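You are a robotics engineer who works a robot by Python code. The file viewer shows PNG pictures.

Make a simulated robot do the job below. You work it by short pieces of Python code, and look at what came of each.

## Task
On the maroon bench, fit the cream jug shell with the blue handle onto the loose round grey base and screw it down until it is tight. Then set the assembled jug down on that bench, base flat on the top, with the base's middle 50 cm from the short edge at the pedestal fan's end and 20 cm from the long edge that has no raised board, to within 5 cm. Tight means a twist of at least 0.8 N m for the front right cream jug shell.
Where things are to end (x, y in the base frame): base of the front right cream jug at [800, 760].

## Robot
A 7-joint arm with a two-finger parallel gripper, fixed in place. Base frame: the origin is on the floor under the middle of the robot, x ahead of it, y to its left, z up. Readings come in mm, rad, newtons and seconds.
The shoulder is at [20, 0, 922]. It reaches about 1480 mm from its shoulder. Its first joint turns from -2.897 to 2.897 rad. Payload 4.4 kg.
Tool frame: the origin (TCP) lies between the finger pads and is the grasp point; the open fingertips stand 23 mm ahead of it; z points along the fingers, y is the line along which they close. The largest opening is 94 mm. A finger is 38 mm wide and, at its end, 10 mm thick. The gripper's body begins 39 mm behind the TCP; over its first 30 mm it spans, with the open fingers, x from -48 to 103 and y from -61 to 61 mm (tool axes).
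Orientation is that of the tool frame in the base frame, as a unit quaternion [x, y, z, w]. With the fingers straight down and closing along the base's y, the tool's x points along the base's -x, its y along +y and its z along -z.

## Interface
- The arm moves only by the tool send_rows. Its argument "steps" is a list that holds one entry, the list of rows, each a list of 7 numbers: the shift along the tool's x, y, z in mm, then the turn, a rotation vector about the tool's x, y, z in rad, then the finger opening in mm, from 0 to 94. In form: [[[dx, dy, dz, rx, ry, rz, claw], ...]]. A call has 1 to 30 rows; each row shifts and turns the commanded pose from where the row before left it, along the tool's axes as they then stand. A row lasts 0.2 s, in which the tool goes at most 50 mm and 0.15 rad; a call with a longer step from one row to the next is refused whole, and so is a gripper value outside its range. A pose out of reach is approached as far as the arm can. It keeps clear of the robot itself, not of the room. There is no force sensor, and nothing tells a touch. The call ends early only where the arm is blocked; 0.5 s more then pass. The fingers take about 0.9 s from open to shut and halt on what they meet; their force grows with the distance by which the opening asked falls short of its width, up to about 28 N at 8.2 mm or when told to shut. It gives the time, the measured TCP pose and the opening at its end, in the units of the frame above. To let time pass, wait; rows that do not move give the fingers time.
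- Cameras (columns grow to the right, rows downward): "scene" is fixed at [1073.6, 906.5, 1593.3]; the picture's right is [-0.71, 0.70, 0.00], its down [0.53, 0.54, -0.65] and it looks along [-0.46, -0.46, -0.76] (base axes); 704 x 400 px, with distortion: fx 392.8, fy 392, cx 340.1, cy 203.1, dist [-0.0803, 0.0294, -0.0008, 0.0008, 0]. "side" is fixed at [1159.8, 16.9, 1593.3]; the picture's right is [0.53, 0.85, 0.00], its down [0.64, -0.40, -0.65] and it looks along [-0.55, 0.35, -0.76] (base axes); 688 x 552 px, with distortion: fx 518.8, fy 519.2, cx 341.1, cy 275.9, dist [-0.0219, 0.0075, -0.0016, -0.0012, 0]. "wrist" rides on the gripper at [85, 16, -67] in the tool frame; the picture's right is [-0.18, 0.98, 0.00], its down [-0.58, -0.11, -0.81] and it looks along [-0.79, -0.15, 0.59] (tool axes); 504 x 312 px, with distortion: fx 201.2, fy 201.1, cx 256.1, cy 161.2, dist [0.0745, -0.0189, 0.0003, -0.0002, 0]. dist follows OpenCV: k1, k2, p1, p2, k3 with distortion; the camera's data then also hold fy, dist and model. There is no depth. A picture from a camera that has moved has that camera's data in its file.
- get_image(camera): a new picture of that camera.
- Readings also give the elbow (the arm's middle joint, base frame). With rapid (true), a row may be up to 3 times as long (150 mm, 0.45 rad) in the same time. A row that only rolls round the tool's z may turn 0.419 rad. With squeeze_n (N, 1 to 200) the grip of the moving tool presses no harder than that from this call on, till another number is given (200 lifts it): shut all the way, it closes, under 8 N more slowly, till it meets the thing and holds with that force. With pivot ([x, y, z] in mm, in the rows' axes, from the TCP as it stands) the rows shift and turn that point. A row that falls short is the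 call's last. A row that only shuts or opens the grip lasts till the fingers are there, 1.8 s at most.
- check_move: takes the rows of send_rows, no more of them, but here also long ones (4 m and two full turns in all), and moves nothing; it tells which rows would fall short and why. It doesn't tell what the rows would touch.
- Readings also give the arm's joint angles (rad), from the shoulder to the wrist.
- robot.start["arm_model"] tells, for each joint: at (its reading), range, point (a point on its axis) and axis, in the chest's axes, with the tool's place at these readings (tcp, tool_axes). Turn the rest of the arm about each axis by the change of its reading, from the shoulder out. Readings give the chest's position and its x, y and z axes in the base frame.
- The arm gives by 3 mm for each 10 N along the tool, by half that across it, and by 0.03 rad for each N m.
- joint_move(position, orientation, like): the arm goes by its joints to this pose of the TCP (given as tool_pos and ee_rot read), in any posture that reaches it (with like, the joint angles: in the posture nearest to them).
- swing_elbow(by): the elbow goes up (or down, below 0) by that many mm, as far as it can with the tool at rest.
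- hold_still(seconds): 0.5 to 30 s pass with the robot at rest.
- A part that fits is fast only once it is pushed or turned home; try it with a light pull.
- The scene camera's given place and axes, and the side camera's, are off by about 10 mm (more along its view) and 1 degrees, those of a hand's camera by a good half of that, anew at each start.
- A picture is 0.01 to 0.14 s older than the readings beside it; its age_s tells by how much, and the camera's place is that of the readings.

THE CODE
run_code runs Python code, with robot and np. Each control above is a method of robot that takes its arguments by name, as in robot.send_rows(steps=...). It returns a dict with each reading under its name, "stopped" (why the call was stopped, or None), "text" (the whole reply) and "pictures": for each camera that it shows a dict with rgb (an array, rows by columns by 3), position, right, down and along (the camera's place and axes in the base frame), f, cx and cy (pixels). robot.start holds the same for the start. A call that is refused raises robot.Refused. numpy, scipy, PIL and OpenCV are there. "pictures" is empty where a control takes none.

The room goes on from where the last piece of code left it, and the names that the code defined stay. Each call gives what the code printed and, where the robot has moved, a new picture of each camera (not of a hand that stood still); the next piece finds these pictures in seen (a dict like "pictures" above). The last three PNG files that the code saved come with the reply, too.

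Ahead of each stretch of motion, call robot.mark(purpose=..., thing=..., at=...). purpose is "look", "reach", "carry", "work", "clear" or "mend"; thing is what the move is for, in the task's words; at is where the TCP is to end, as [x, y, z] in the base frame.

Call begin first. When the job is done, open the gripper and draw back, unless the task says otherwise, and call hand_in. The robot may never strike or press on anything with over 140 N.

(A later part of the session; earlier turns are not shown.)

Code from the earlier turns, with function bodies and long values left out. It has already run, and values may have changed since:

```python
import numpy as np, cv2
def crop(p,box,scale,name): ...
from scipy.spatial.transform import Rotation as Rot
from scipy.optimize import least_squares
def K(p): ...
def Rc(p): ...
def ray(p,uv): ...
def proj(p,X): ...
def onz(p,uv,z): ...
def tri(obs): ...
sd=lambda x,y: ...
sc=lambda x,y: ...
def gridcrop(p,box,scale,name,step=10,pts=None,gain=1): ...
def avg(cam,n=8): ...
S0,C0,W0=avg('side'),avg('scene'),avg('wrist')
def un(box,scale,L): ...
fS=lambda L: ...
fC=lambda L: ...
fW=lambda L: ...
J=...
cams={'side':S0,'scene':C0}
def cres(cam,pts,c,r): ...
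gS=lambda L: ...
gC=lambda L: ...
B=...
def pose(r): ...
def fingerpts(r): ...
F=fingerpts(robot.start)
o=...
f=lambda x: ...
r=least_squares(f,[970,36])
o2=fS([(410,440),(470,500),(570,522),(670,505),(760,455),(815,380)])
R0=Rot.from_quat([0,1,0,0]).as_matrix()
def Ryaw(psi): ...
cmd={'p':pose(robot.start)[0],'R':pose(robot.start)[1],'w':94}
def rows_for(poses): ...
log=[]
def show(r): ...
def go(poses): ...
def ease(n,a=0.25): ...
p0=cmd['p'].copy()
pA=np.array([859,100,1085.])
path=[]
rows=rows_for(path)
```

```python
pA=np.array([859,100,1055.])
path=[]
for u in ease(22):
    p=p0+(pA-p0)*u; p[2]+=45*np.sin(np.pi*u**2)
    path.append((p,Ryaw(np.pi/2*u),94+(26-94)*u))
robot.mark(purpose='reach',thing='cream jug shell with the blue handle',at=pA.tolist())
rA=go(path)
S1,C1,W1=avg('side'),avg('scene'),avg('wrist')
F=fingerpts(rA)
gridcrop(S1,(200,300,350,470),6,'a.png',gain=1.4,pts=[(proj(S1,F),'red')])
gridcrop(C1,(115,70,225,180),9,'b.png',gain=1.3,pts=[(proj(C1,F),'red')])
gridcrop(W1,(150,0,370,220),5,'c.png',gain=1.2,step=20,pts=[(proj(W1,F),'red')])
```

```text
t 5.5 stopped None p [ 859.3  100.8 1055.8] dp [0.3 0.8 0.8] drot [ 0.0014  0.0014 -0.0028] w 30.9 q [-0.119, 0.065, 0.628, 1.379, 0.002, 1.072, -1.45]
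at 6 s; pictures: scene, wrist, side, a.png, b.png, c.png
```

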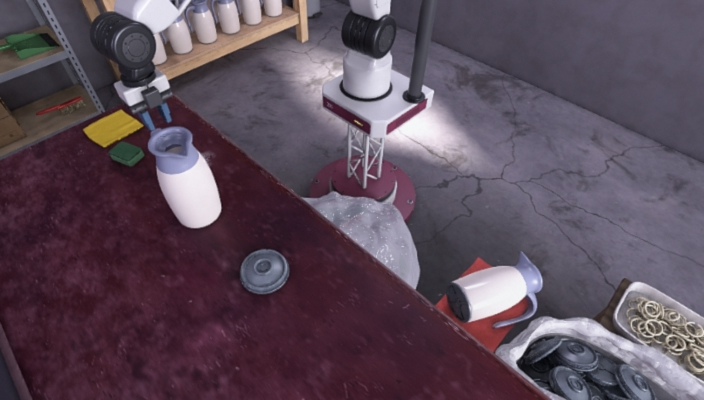

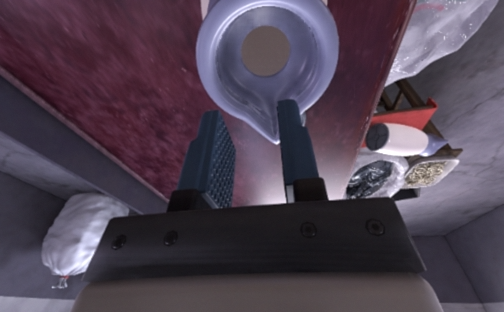

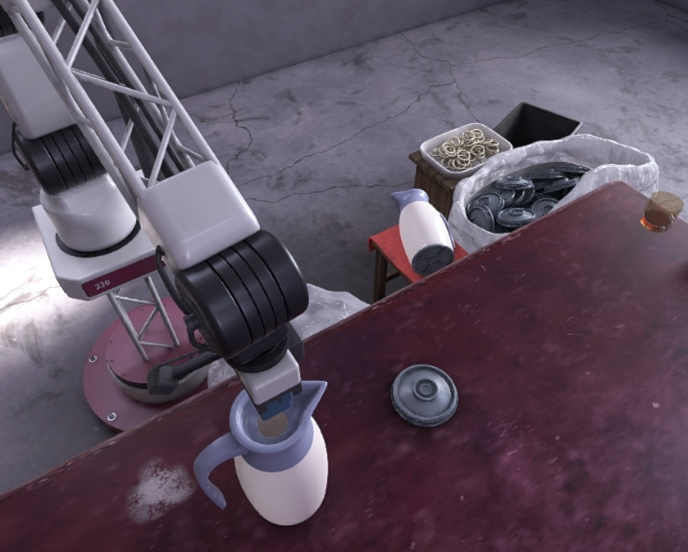

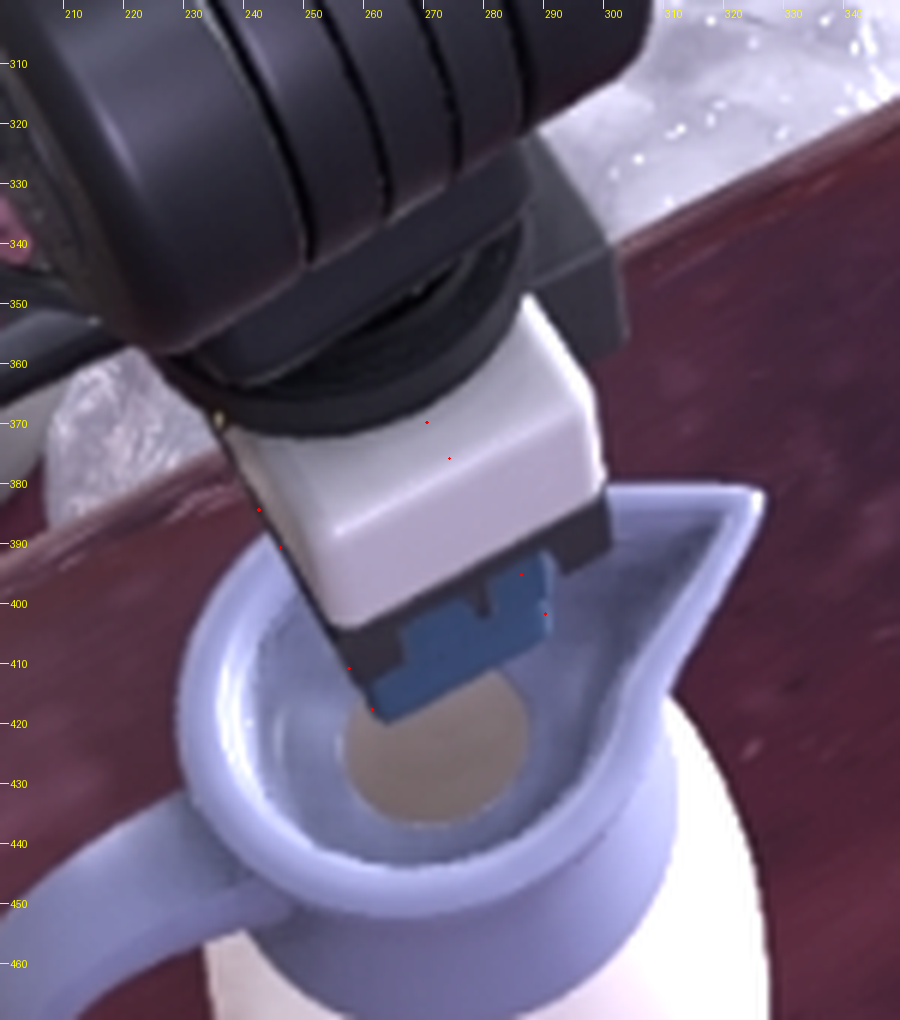

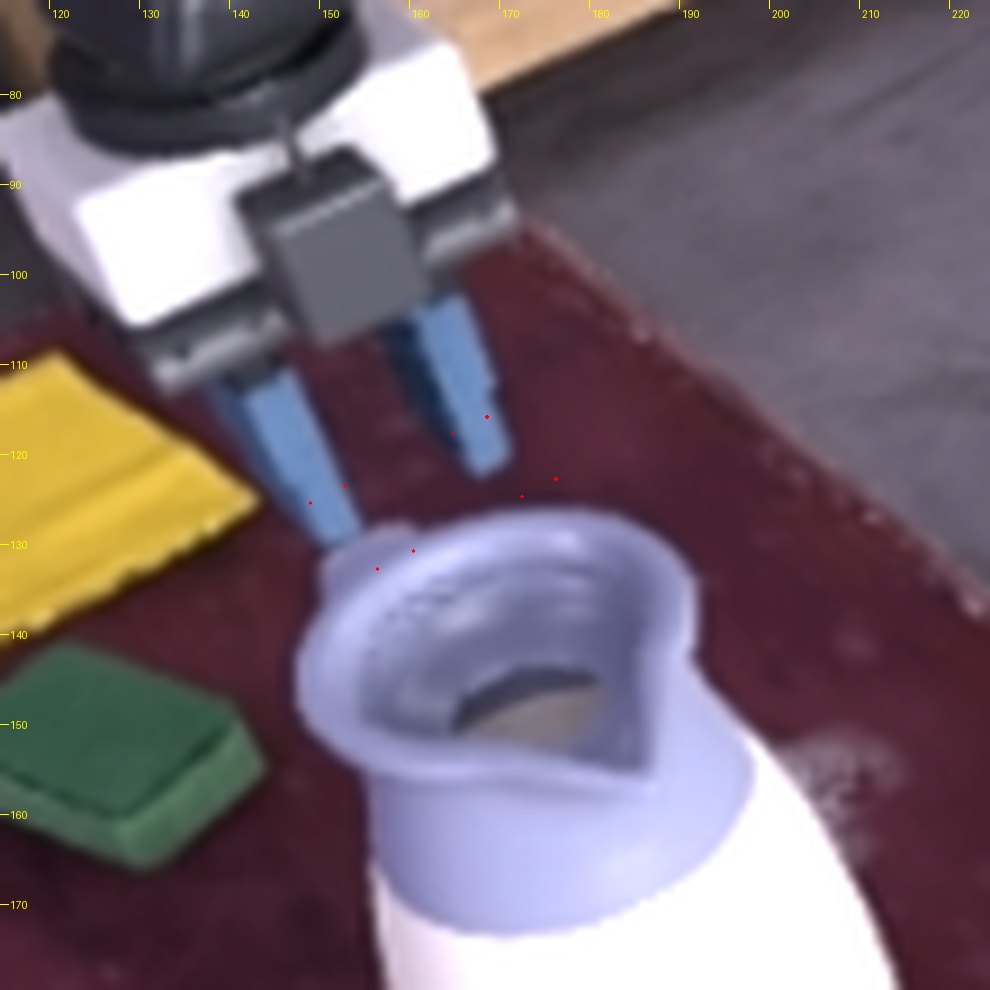

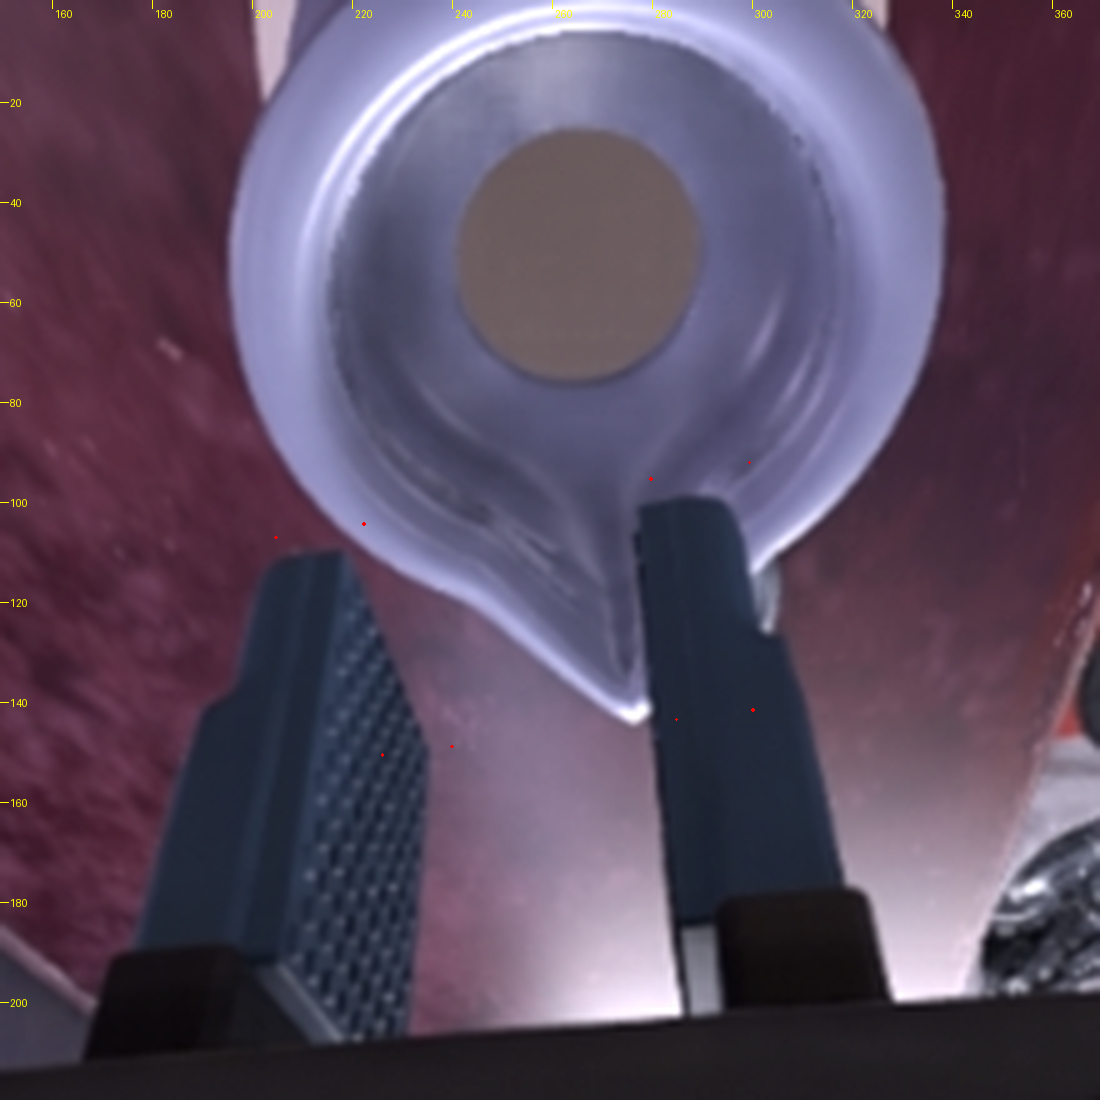

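```python
g=robot.get_image(camera='wrist');print({k:v for k,v in g.items() if k not in('pictures',)})
gridcrop(W1,(0,0,504,312),2.6,'a.png',step=20,gain=1.2)
gridcrop(S0,(20,130,220,320),5.5,'b.png')
gridcrop(C0,(310,40,450,150),8,'c.png')
```

```text
{'stopped': None, 'text': 'taken', 'taken': ''}
at 6 s; pictures: a.png, b.png, c.png
```

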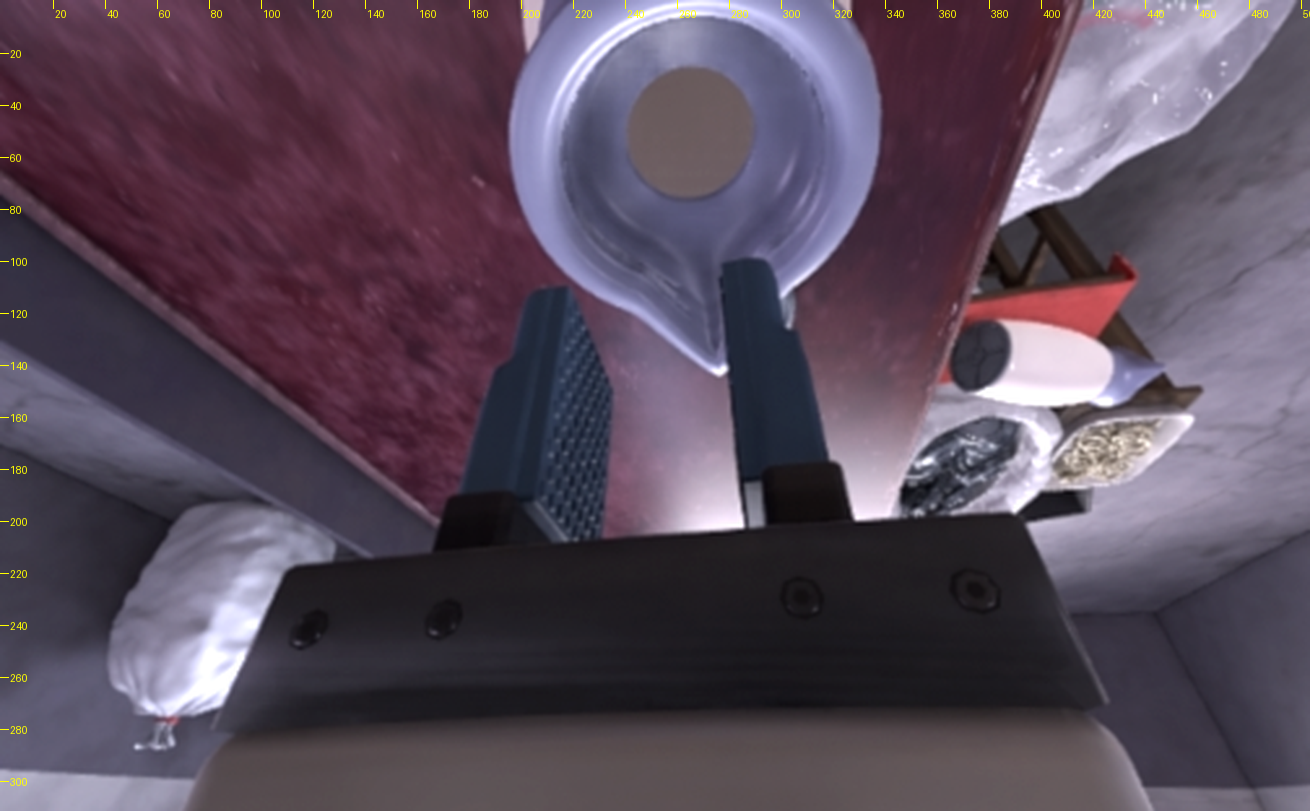

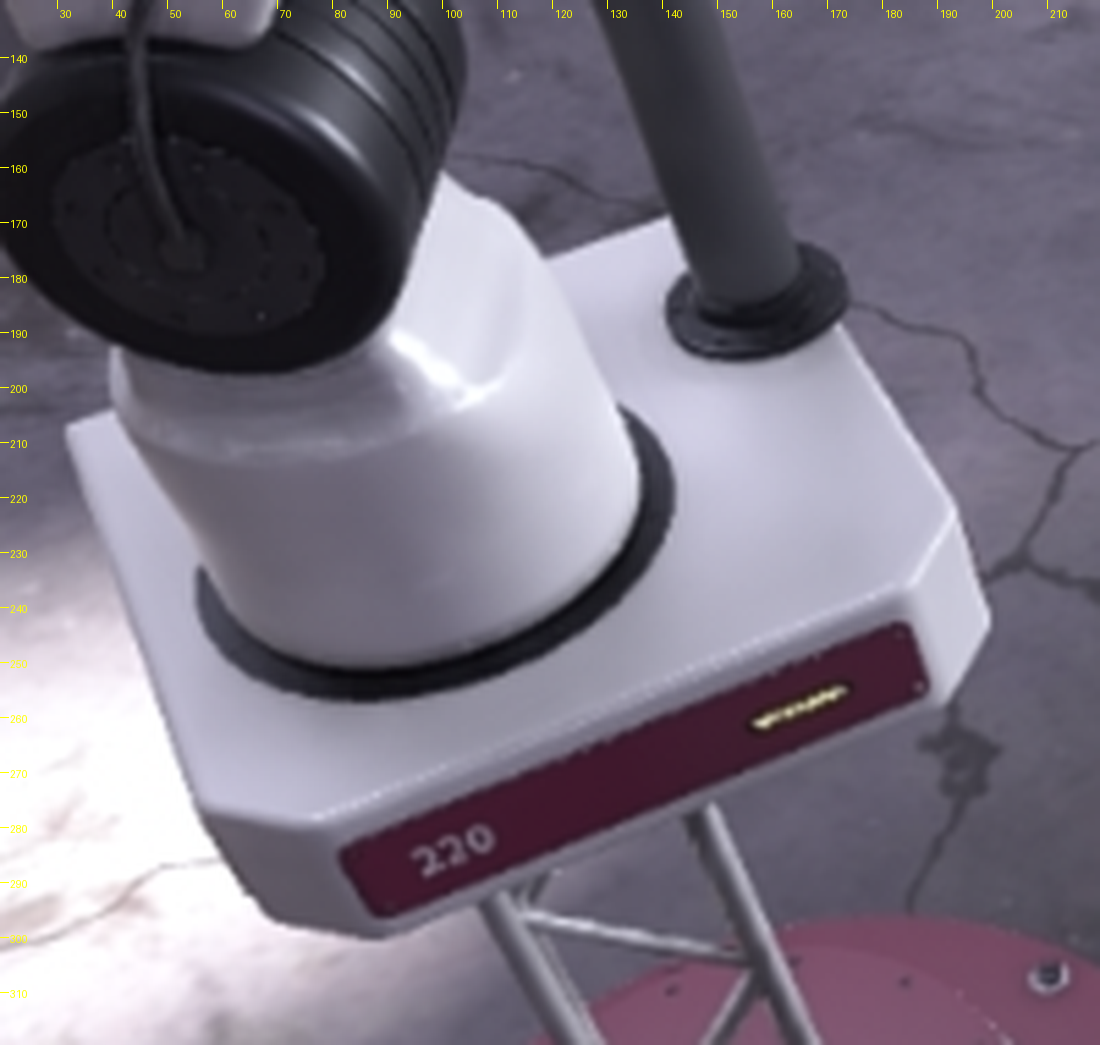

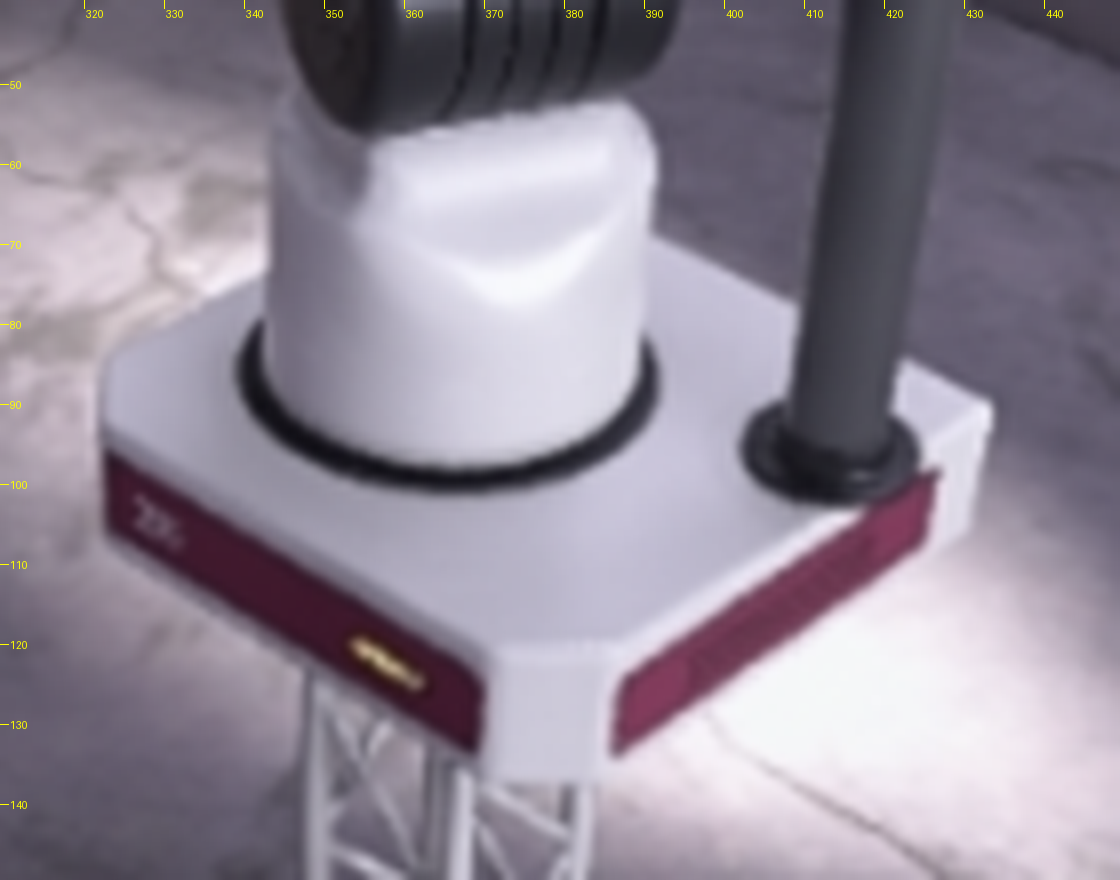

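```python
r0=robot.start
# nominal wrist mount from the start picture
pT,RT=pose(r0); Wm_p=RT.T@(W0['position']-pT); Wm_R=Rc(W0)@RT
print(Wm_p,Wm_R)
pT1,RT1=pose(rA); print(RT1.T@(W1['position']-pT1))
def adj(cam,d):
    q=dict(cam);M=Rot.from_rotvec(d[3:6]).as_matrix()@Rc(cam)
    q['position']=cam['position']+Rc(cam).T@d[:3];q['right'],q['down'],q['along']=M;return q
def rays(p,uv):
    n=cv2.undistortPoints(np.array(uv,float).reshape(-1,1,2),K(p),np.array(p['dist']))[:,0]
    d=np.c_[n,np.ones(len(n))]@Rc(p);return d/np.linalg.norm(d,axis=1)[:,None]
TH=np.linspace(0,2*np.pi,181)
def circ_px(cam,uv,c,r,R=np.eye(3)):
    # signed pixel distance of points from the projected circle
    X=c+np.c_[r*np.cos(TH),r*np.sin(TH),0*TH]@R.T;q=proj(cam,X);cc=q.mean(0);out=[]
    a=q[:-1];b=q[1:]-a
    for u in uv:
        t=np.clip(((u-a)*b).sum(1)/(b*b).sum(1),0,1);n=a+t[:,None]*b;dd=np.linalg.norm(u-n,axis=1);i=dd.argmin()
        out.append(dd[i]*np.sign((u-n[i])@(n[i]-cc)))
    return np.array(out)
def pxmm(cam,c): return cam['f']/((c-cam['position'])@Rc(cam)[2])
def line_px(cam,uv,A,Bp):
    n=np.cross(A-cam['position'],Bp-cam['position']);n/=np.linalg.norm(n);return rays(cam,uv)@n*cam['f']
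w1=lambda L:un((150,0),5,L)
J['rim']['w1']=w1([(230,260),(240,370),(290,480),(360,545),(265,110),(300,45),(885,35),(925,110),(945,220),(930,340),(880,450),(810,530)])
J['hole']['w1']=w1([(457,255),(490,165),(575,127),(660,155),(702,240),(665,335),(570,385),(490,350)])
J['border']['w0']=fW([(275,690),(330,677),(420,678),(520,692),(630,722)])
J['bottom']['w0']=fW([(570,147),(620,135),(690,135),(750,150),(805,170)])
TUR={'side':un((20,130),5.5,[(197,600),(225,660),(290,692),(370,701),(460,688),(560,645),(640,570),(675,490),(660,435)]),
     'scene':un((310,40),8,[(236,370),(260,420),(330,466),(400,487),(470,492),(550,478),(620,440),(659,385)])}
EDGE={'side':un((0,0),2,[(0,990),(420,775),(740,608),(935,510),(1215,366)]),'scene':un((0,0),2,[(330,172),(605,393),(870,608),(1100,798)]),
      'w1':un((0,0),2.6,[(1073,20),(1000,225),(940,385),(895,505)])}
# finger corners: (cam,pose,(x,side,outer),uv)
FO=[]
def addF(cam,k,box,scale,L):
    for key,uv in L: FO.append((cam,k,key,un(box,scale,[uv])[0]))
addF('side',0,(395,30),10,[((1,-1,1),(125,528)),((-1,-1,1),(232,602)),((-1,-1,0),(266,590)),((1,1,0),(503,395)),((-1,1,0),(615,468)),((-1,1,1),(647,455))])
addF('scene',0,(480,100),10,[((-1,-1,1),(97,462)),((-1,-1,0),(130,482)),((-1,1,0),(548,712)),((-1,1,1),(585,733))])
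addF('scene',1,(115,70),9,[((-1,-1,1),(328,553)),((-1,-1,0),(364,535)),((-1,1,0),(478,480)),((-1,1,1),(513,462))])
addF('side',1,(200,300),6,[((1,-1,1),(385,725)),((-1,-1,1),(555,632))])
addF('w0',0,(80,70),3.5,[((1,-1,0),(300,161)),((1,-1,1),(245,172)),((-1,-1,0),(400,305)),((1,1,0),(908,73)),((1,1,1),(987,63)),((-1,1,0),(877,238))])
addF('w1',1,(150,0),5,[((1,-1,0),(344,549)),((1,-1,1),(268,562)),((-1,-1,0),(430,752)),((1,1,0),(640,505)),((1,1,1),(728,494))])
PTS={'spout':{'side':fS([(990,88)])[0],'scene':fC([(472,385)])[0],'w1':w1([(635,715)])[0]},
     'led':{'side':un((20,130),5.5,[(800,706)])[0],'scene':un((310,40),8,[(387,663)])[0]},
     'sp2':{'side':un((0,0),2,[(783,389)])[0],'scene':un((420,230),7,[(711,150)])[0],'w1':un((0,0),2.6,[(1165,369)])[0]}}
raw={'side':S0,'scene':C0,'w0':W0,'w1':W1}
init=dict(dS=np.zeros(6),dC=np.zeros(6),dW=np.zeros(6),jxy=[859,100],rim=[980,49,3],border=[921,53],bottom=[712,64],hole=[955,21],
  bxy=[847,396],ring=[729,58],flange=[712,63],boss=[738,21],tur=[700,100],edge=[600,600,705],fin=[19,23,10,30.9],
  spout=[859,182,983],led=tri([(S0,PTS['led']['side']),(C0,PTS['led']['scene'])])[0],sp2=tri([(S0,PTS['sp2']['side']),(C0,PTS['sp2']['scene'])])[0])
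def pack(d): return np.concatenate([np.array(v,float) for v in d.values()])
def unpack(x,init):
    d={};i=0
    for k,v in init.items(): d[k]=x[i:i+len(v)];i+=len(v)
    return d
poses={0:pose(r0),1:pose(rA)}
def getc(d): return {k:adj(v,d['dS'] if k=='side' else d['dC'] if k=='scene' else d['dW']) for k,v in raw.items()}
def resid(d):
    c=getc(d);o={}
    o['prior']=np.r_[d['dS']/np.r_[7,7,12,[.012]*3],d['dC']/np.r_[7,7,12,[.012]*3],d['dW']/np.r_[4,4,6,[.007]*3],(d['fin']-[19,23,10,30.9])/[.7,.7,.7,2],(d['rim'][2]-3)/1]
    for k in J:
        for cam,uv in J[k].items():
            cc=np.r_[d['jxy'],d[k][0]];e=circ_px(c[cam],uv,cc,d[k][1])
            if k=='rim': e=e-d['rim'][2]*pxmm(c[cam],cc)
            o[k+cam]=e/(0.8 if cam[0]=='w' else .5)
    for k in B:
        for cam,uv in B[k].items(): o[k+cam]=circ_px(c[cam],uv,np.r_[d['bxy'],d[k][0]],d[k][1])/.7
    for cam,uv in TUR.items(): o['tur'+cam]=circ_px(c[cam],uv,np.r_[20,0,d['tur'][0]],d['tur'][1])/.7
    e=d['edge']
    for cam,uv in EDGE.items(): o['edge'+cam]=line_px(c[cam],uv,np.array([e[0],-500,e[2]]),np.array([e[1],1200,e[2]]))/1.
    L=[]
    for cam,k,(sx,sy,ou),uv in FO:
        p,R=poses[k];f=d['fin'];w=93.9 if k==0 else f[3]
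        L+=list((proj(c[cam],p+R@np.array([sx*f[0],sy*(w/2+ou*f[2]),f[1]]))[0]-uv)/(1. if cam[0]=='w' else .5))
    o['fing']=np.array(L)
    for k in PTS: o[k]=np.concatenate([(proj(c[cam],d[k])[0]-uv)/.7 for cam,uv in PTS[k].items()])
    return o
sol=least_squares(lambda x:np.concatenate(list(resid(unpack(x,init)).values())),pack(init),x_scale='jac',loss='soft_l1')
D=unpack(sol.x,init);sg=unpack(np.sqrt(np.diag(np.linalg.inv(sol.jac.T@sol.jac))),init)
np.set_printoptions(suppress=True,linewidth=160)
for k in D: print(k,D[k].round(3),sg[k].round(3))
for k,v in resid(D).items(): print(k,v.round(1))
```

```text
[ 82.86183414  16.4        -69.16586183] [[-1.83396234e-01  9.83039073e-01  4.69582145e-05]
 [-5.82220709e-01 -1.08580881e-01 -8.05747627e-01]
 [-7.92076301e-01 -1.47798420e-01  5.92259031e-01]]
[ 84.35007987  15.45516069 -66.39737972]
dS [ 4.603 -2.915 -6.433 -0.002  0.009 -0.002] [1.412 1.705 1.276 0.002 0.002 0.002]
dC [ 5.2   -5.513  5.766  0.011 -0.002 -0.003] [2.768 2.772 1.191 0.003 0.003 0.001]
dW [ 0.381 -3.174 -1.402  0.003 -0.008  0.002] [0.411 0.826 0.803 0.003 0.002 0.003]
jxy [850.21   99.887] [0.35  0.397]
rim [971.493  51.4     1.5  ] [1.037 0.985 0.99 ]
border [909.127  54.012] [1.27  0.348]
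bottom [698.292  63.887] [2.034 0.947]
hole [944.342  20.731] [1.112 0.204]
bxy [839.834 399.742] [0.874 0.682]
ring [719.091  59.027] [1.45  0.369]
flange [702.283  63.974] [1.992 0.569]
boss [728.815  21.767] [1.509 0.408]
tur [693.234 107.357] [2.748 0.86 ]
edge [597.884 596.12  690.934] [16.913 16.475 27.825]
fin [18.664 22.997  9.829 31.878] [0.284 0.693 0.357 0.7  ]
spout [850.295 185.003 971.056] [0.696 0.944 1.359]
led [176.718 107.964 653.122] [4.31  1.731 4.873]
sp2 [154.465 830.067 519.489] [4.186 2.766 5.333]
prior [ 0.7 -0.4 -0.5 -0.2  0.8 -0.2  0.7 -0.8  0.5  0.9 -0.2 -0.3  0.1 -0.8 -0.2  0.4 -1.2  0.3 -0.5 -0.  -0.2  0.5 -1.5]
rimside [ 0.6 -0.4 -0.1 -0.3 -0.   0.1 -0.6 -1.5 -0.5 -0.3 -0.8 -0.2 -0.3  0.1]
rimscene [-0.2 -0.7 -0.4  0.8  0.7  1.   1.2  0.8  1.3 -0.4  0.5]
rimw1 [-0.4  0.4  1.1 -0.4  0.1  1.   0.5  0.4 -0.4 -0.7 -0.3  0.1]
borderside [ 0.7  0.3  0.   0.3 -0.1  0.3 -0.5 -0.6 -0.3 -0.2]
borderscene [ 0.2  0.7 -0.2  0.1  0.1 -1.  -1.   0.  -0. ]
borderw0 [0.1 0.4 0.4 0.2 0.4]
bottomside [-0.9 -0.4  0.3  0.3  0.2  0.5]
bottomscene [ 0.5 -0.3 -0.3 -0.   0.8 -0.1 -0.3]
bottomw0 [-0.4 -0.1  0.3 -0.1 -0.4]
holeside [-0.3  0.7  0.8  0.6  0.7 -0.   0.3 -0.1]
holescene [-0.4 -0.8 -1.3 -0.4  1.2]
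holew1 [-0.5  0.3 -0.7 -0.4  0.1 -1.2  0.2  0.2]
ringside [ 0.3 -0.5 -0.6 -0.3 -0.2 -0.3 -0.6 -0.4  0.1  0.8 -0.2 -0.4 -0.4 -0.2  0.2  0.8]
ringscene [ 0.1  0.8  0.6  0.6  0.5  0.2 -0.   0.1  0.2]
flangeside [ 0.3 -0.4 -0.4 -0.2  0.3 -0.  -0.9 -0.9 -0.4  0.3]
flangescene [ 0.1  0.4  0.6  0.3  0.5  0.7  0.1 -0.1  0.2  0.1]
bossside [-0.1  0.  -0.   0.5 -0.1 -0.2  0.1 -0.1]
bossscene [-0.  -0.4 -0.1  0.2 -0.2  0.2  0.2  0.1]
turside [-0.3  0.9  0.4  0.4  0.4  0.  -1.3 -0.3  0.4]
turscene [ 0.  -0.1 -0.2  0.1  0.2 -0.2 -1.  -0.5]
edgeside [ 0.5  0.1 -1.3 -0.2  0.1]
edgescene [-0.2 -1.2 -0.6  1.4]
edgew1 [ 1.5  0.1 -0.1  0.2]
fing [-0.4 -0.4 -0.3  0.   0.3 -0.2 -0.5  0.4 -0.7  0.  -0.2  0.2  0.5  0.2  1.9  0.6 -1.5 -0.7 -0.   0.   0.4 -0.1  0.3 -0.1  0.1 -0.7 -0.1 -0.5  0.6 -0.6  0.1
 -0.6 -0.7 -2.5 -1.3 -3.5 -0.7 -3.2 -1.5 -3.5 -2.7 -4.3 -1.4 -0.2  1.5  1.5 -0.4  1.3  1.6  2.8  0.6  1.7  2.   0.9]
spout [-0.2  0.5  0.4  0.1  0.1  0.3]
led [ 0.1  0.3  0.2 -0.4]
sp2 [ 0.5 -1.  -0.4  0.2  0.1 -1. ]
at 6 s; pictures: none, as the robot has not moved
```

```python
print(Rc(W1)@RT1)
Wm_p=np.array([85,16,-67.]); u_,_,v_=np.linalg.svd(Wm_R+Rc(W1)@RT1); Wm_R=u_@v_
def wcam(p,R,dW,img=W0):
    q=dict(img);q['position']=p+R@Wm_p;q['right'],q['down'],q['along']=Wm_R@R.T;return adj(q,dW)
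def ppose(k,d):
    p,R=poses[k];e=d['e%d'%k];return p+e[:3],Rot.from_rotvec(e[3:]).as_matrix()@R
init=dict(D);init['e0']=np.zeros(6);init['e1']=np.zeros(6)
def getc(d): return {'side':adj(S0,d['dS']),'scene':adj(C0,d['dC']),'w0':wcam(*ppose(0,d),d['dW'],W0),'w1':wcam(*ppose(1,d),d['dW'],W1)}
def resid(d):
    c=getc(d);o={}
    o['prior']=np.r_[d['dS']/np.r_[7,7,12,[.012]*3],d['dC']/np.r_[7,7,12,[.012]*3],d['dW']/np.r_[4,4,6,[.007]*3],(d['fin']-[19,23,10,30.9])/[.7,.7,.7,2],(d['rim'][2]-3)/1]
    o['pp']=np.concatenate([d['e%d'%k]/np.r_[[.6]*3,[.002]*3] for k in poses])
    for k in J:
        for cam,uv in J[k].items():
            cc=np.r_[d['jxy'],d[k][0]];e=circ_px(c[cam],uv,cc,d[k][1])
            if k=='rim': e=e-d['rim'][2]*pxmm(c[cam],cc)
            o[k+cam]=e/(0.8 if cam[0]=='w' else .5)
    for k in B:
        for cam,uv in B[k].items(): o[k+cam]=circ_px(c[cam],uv,np.r_[d['bxy'],d[k][0]],d[k][1])/.7
    for cam,uv in TUR.items(): o['tur'+cam]=circ_px(c[cam],uv,np.r_[20,0,d['tur'][0]],d['tur'][1])/.7
    e=d['edge']
    for cam,uv in EDGE.items(): o['edge'+cam]=line_px(c[cam],uv,np.array([e[0],-500,e[2]]),np.array([e[1],1200,e[2]]))/1.
    L=[]
    for cam,k,(sx,sy,ou),uv in FO:
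        p,R=ppose(k,d);f=d['fin'];w=93.9 if k==0 else f[3]
        L+=list((proj(c[cam],p+R@np.array([sx*f[0],sy*(w/2+ou*f[2]),f[1]]))[0]-uv)/(1. if cam[0]=='w' else .5))
    o['fing']=np.array(L)
    for k in PTS: o[k]=np.concatenate([(proj(c[cam],d[k])[0]-uv)/.7 for cam,uv in PTS[k].items()])
    return o
sol=least_squares(lambda x:np.concatenate(list(resid(unpack(x,init)).values())),pack(init),x_scale='jac',loss='soft_l1')
D=unpack(sol.x,init);sg=unpack(np.sqrt(np.diag(np.linalg.inv(sol.jac.T@sol.jac))),init)
for k in D: print(k,D[k].round(3),sg[k].round(3))
print(resid(D)['fing'].round(1))
cc=getc(D)
def ring(c,r,n=60):
    t=np.linspace(0,2*np.pi,n,endpoint=False);return np.array(c)+np.c_[r*np.cos(t),r*np.sin(t),0*t]
jx=D['jxy']
L=[((964,37),'red'),((950,33),'yellow'),((D['hole'][0],20.7),'lime')]
gridcrop(W1,(180,0,350,150),7,'a.png',gain=1.2,pts=[(proj(cc['w1'],ring([*jx,z],r)),col) for (z,r),col in L])
gridcrop(S0,(220,370,335,460),10,'b.png',gain=1.3,pts=[(proj(cc['side'],ring([*jx,z],r)),col) for (z,r),col in L])
gridcrop(C0,(140,120,200,165),18,'c.png',gain=1.2,pts=[(proj(cc['scene'],ring([*jx,z],r)),col) for (z,r),col in L])
```

```text
[[-0.18474442  0.98278614  0.00095193]
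 [-0.58180505 -0.10858714 -0.80604697]
 [-0.79206842 -0.14946651  0.59185081]]
dS [ 5.343 -2.799 -5.798 -0.003  0.01  -0.004] [1.558 1.88  1.521 0.002 0.002 0.002]
dC [ 5.443 -3.754  6.592  0.009 -0.003 -0.003] [2.887 2.747 1.554 0.003 0.003 0.001]
dW [ 0.664 -2.081 -0.497  0.002 -0.008  0.004] [0.403 0.73  0.666 0.003 0.002 0.003]
jxy [849.385 100.157] [0.717 0.675]
rim [971.539  51.049   1.881] [1.253 0.903 0.916]
border [909.229  53.995] [1.448 0.361]
bottom [698.817  63.762] [2.217 0.896]
hole [944.644  20.714] [1.325 0.205]
bxy [838.853 399.58 ] [1.059 0.86 ]
ring [719.095  59.01 ] [1.591 0.374]
flange [702.23   63.923] [2.087 0.569]
boss [728.792  21.761] [1.635 0.409]
tur [695.386 107.19 ] [2.807 0.889]
edge [596.29  596.122 691.599] [16.958 16.494 27.712]
fin [18.559 22.997  9.733 31.777] [0.268 0.691 0.29  0.586]
spout [849.416 185.364 971.188] [0.924 1.084 1.513]
led [176.359 108.134 655.036] [4.304 1.735 4.856]
sp2 [152.657 829.508 518.908] [4.008 2.753 4.965]
e0 [ 0.282  0.119  0.327 -0.001 -0.001  0.   ] [0.652 0.59  0.695 0.002 0.002 0.002]
e1 [-0.328  0.006 -0.37  -0.001  0.001  0.   ] [0.66  0.586 0.72  0.002 0.002 0.002]
[-0.1 -0.2 -0.1  0.   0.4 -0.2 -0.3  0.5 -0.6  0.  -0.1  0.2  0.5  0.2  1.8  0.6 -1.4 -0.7 -0.1 -0.   0.4 -0.   0.2  0.  -0.2 -0.5 -0.4 -0.3  0.5  0.1 -0.3
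  0.2  0.3  0.8 -0.1 -0.3  0.  -0.7  0.4  0.4 -0.9 -0.3  0.1  2.8  0.5 -0.3 -1.3 -0.5  0.6  1.3 -0.8  0.1  0.5 -0.6]
at 6 s; pictures: a.png, b.png, c.png
```

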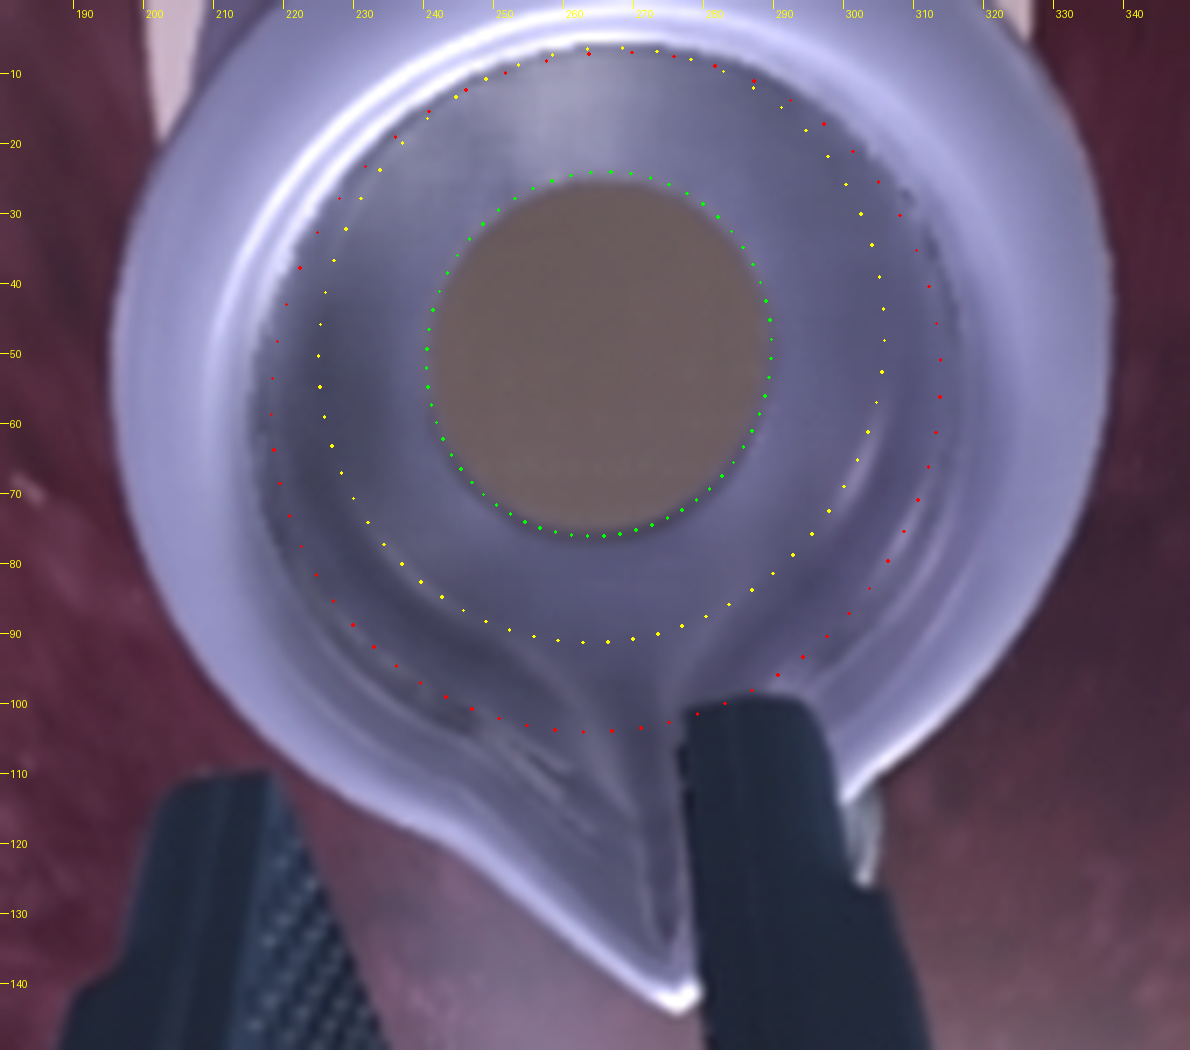

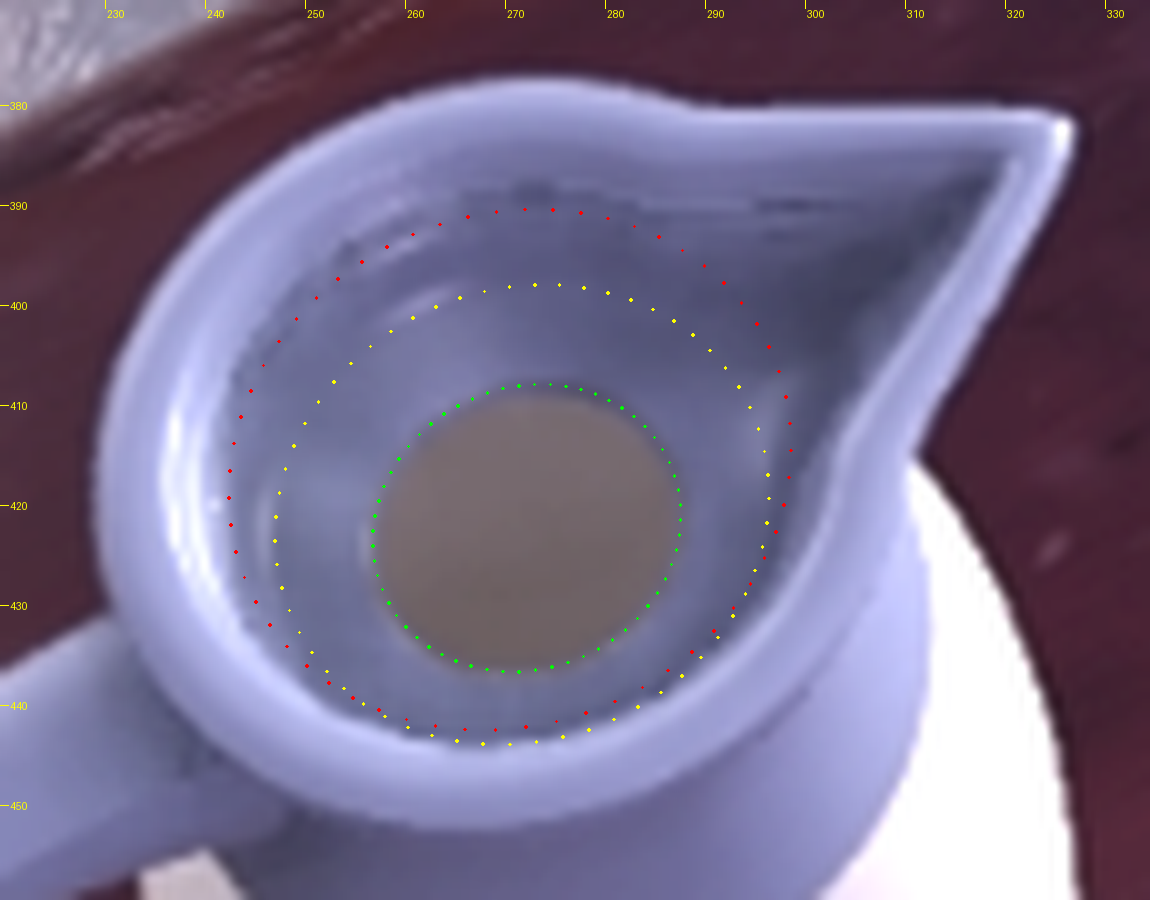

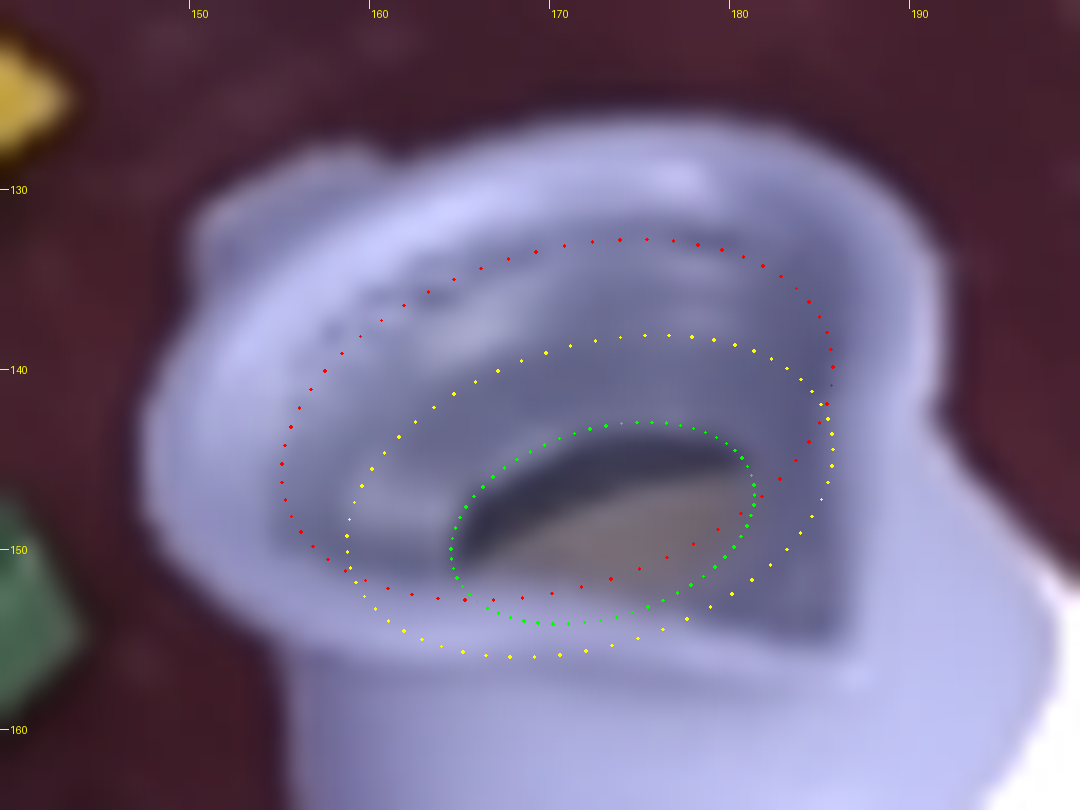

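```python
pG=np.array([849.5,99.7,976.6]);p0=cmd['p'].copy()
path=[]
for u in ease(8,0.4):
    p=p0+(pG-p0)*u; p[:2]=p0[:2]+(pG-p0)[:2]*min(1,u/0.55)
    path.append((p,Ryaw(np.pi/2),24))
robot.mark(purpose='reach',thing='cream jug shell with the blue handle',at=pG.tolist())
rG=go(path)
W2=avg('wrist',3);C2=avg('scene',3)
gridcrop(W2,(100,0,420,240),4,'a.png',gain=1.3,step=20)
gridcrop(C2,(125,95,225,185),10,'b.png',gain=1.2)
```

```text
t 7.4 stopped None p [850.3  99.9 975.3] dp [ 0.8  0.2 -1.3] drot [ 0.0014  0.0014 -0.0028] w 23.8 q [-0.119, 0.068, 0.709, 1.396, 0.002, 0.97, -1.45]
at 7 s; pictures: scene, wrist, side, a.png, b.png
```

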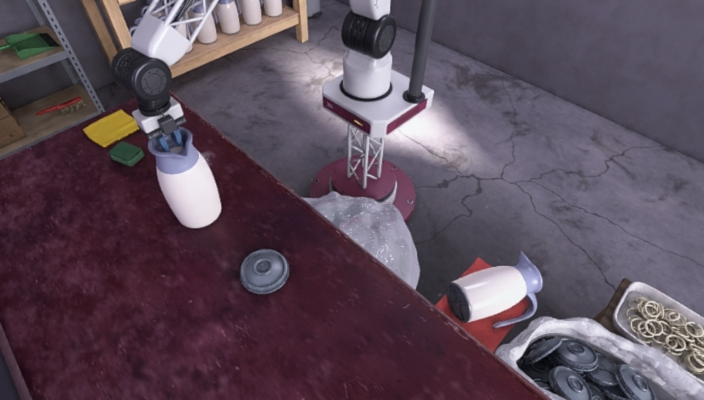

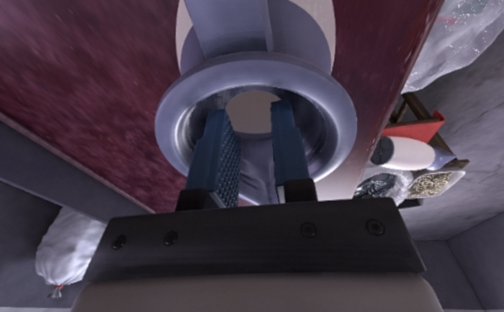

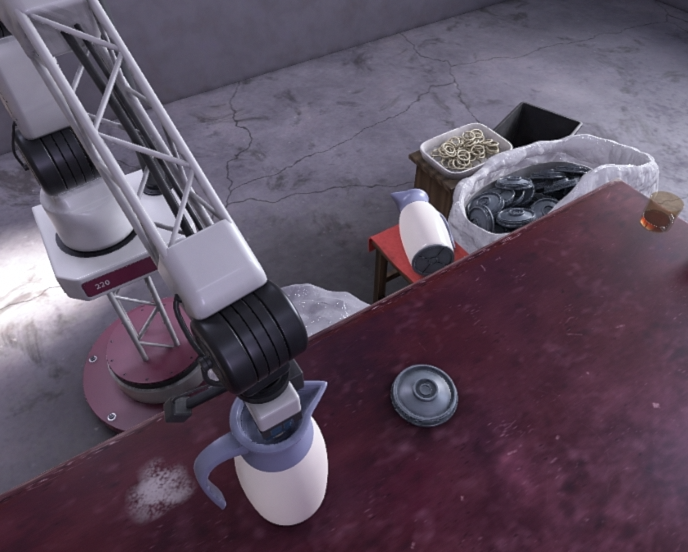

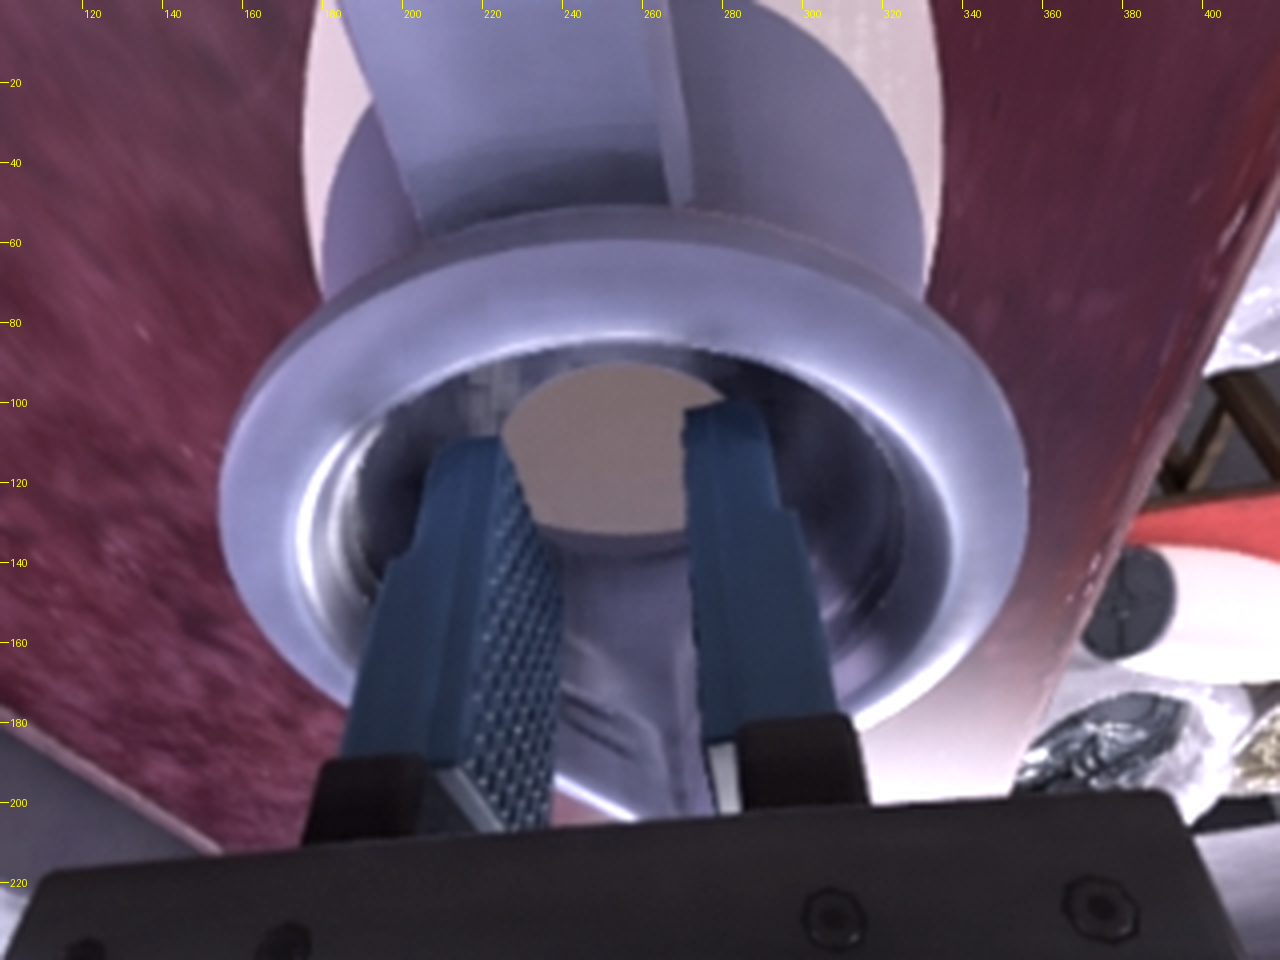

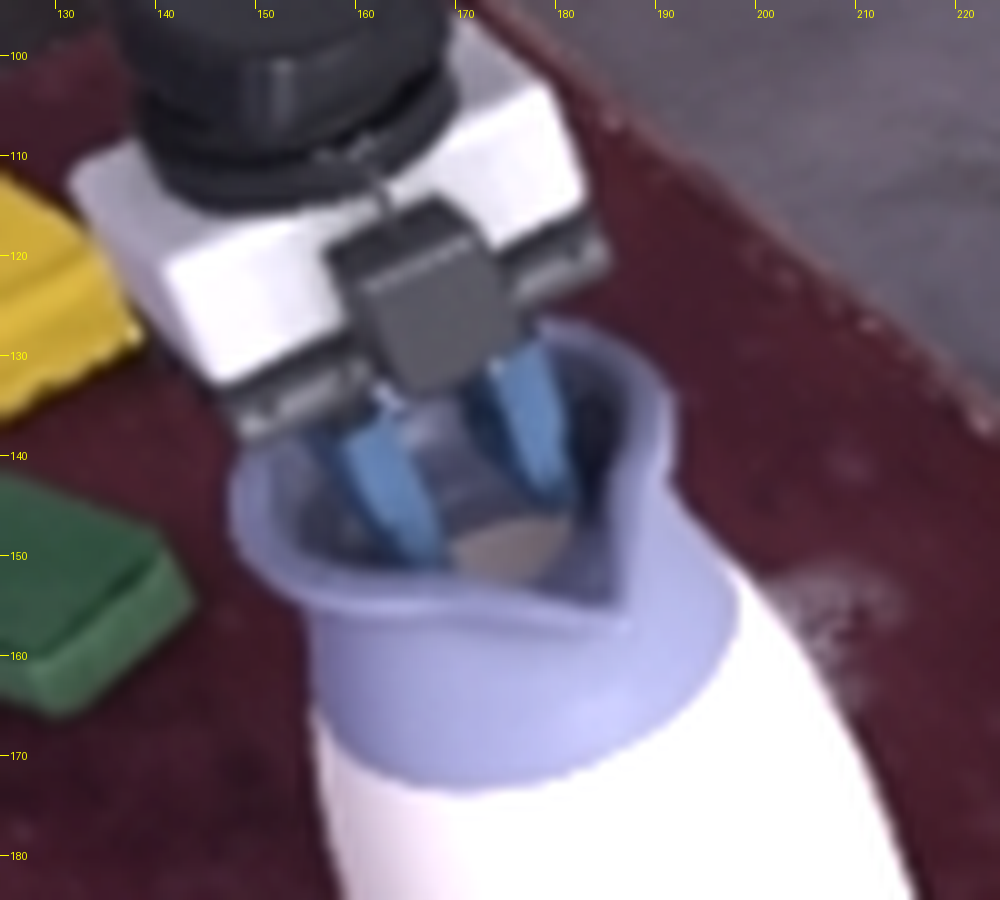

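```python
robot.mark(purpose='reach',thing='cream jug shell with the blue handle',at=pG.tolist())
r=go([(pG,Ryaw(np.pi/2),60)]*4)
W3=avg('wrist',3);C3=avg('scene',3)
gridcrop(W3,(100,0,420,240),4,'a.png',gain=1.3,step=20)
gridcrop(C3,(125,95,225,185),10,'b.png',gain=1.2)
```

```text
t 13.2 stopped None p [850.2  99.9 975.3] dp [ 0.7  0.2 -1.3] drot [ 0.0014  0.0014 -0.0028] w 55.3 q [-0.119, 0.068, 0.709, 1.396, 0.002, 0.969, -1.45]
at 13 s; pictures: scene, wrist, side, a.png, b.png
```

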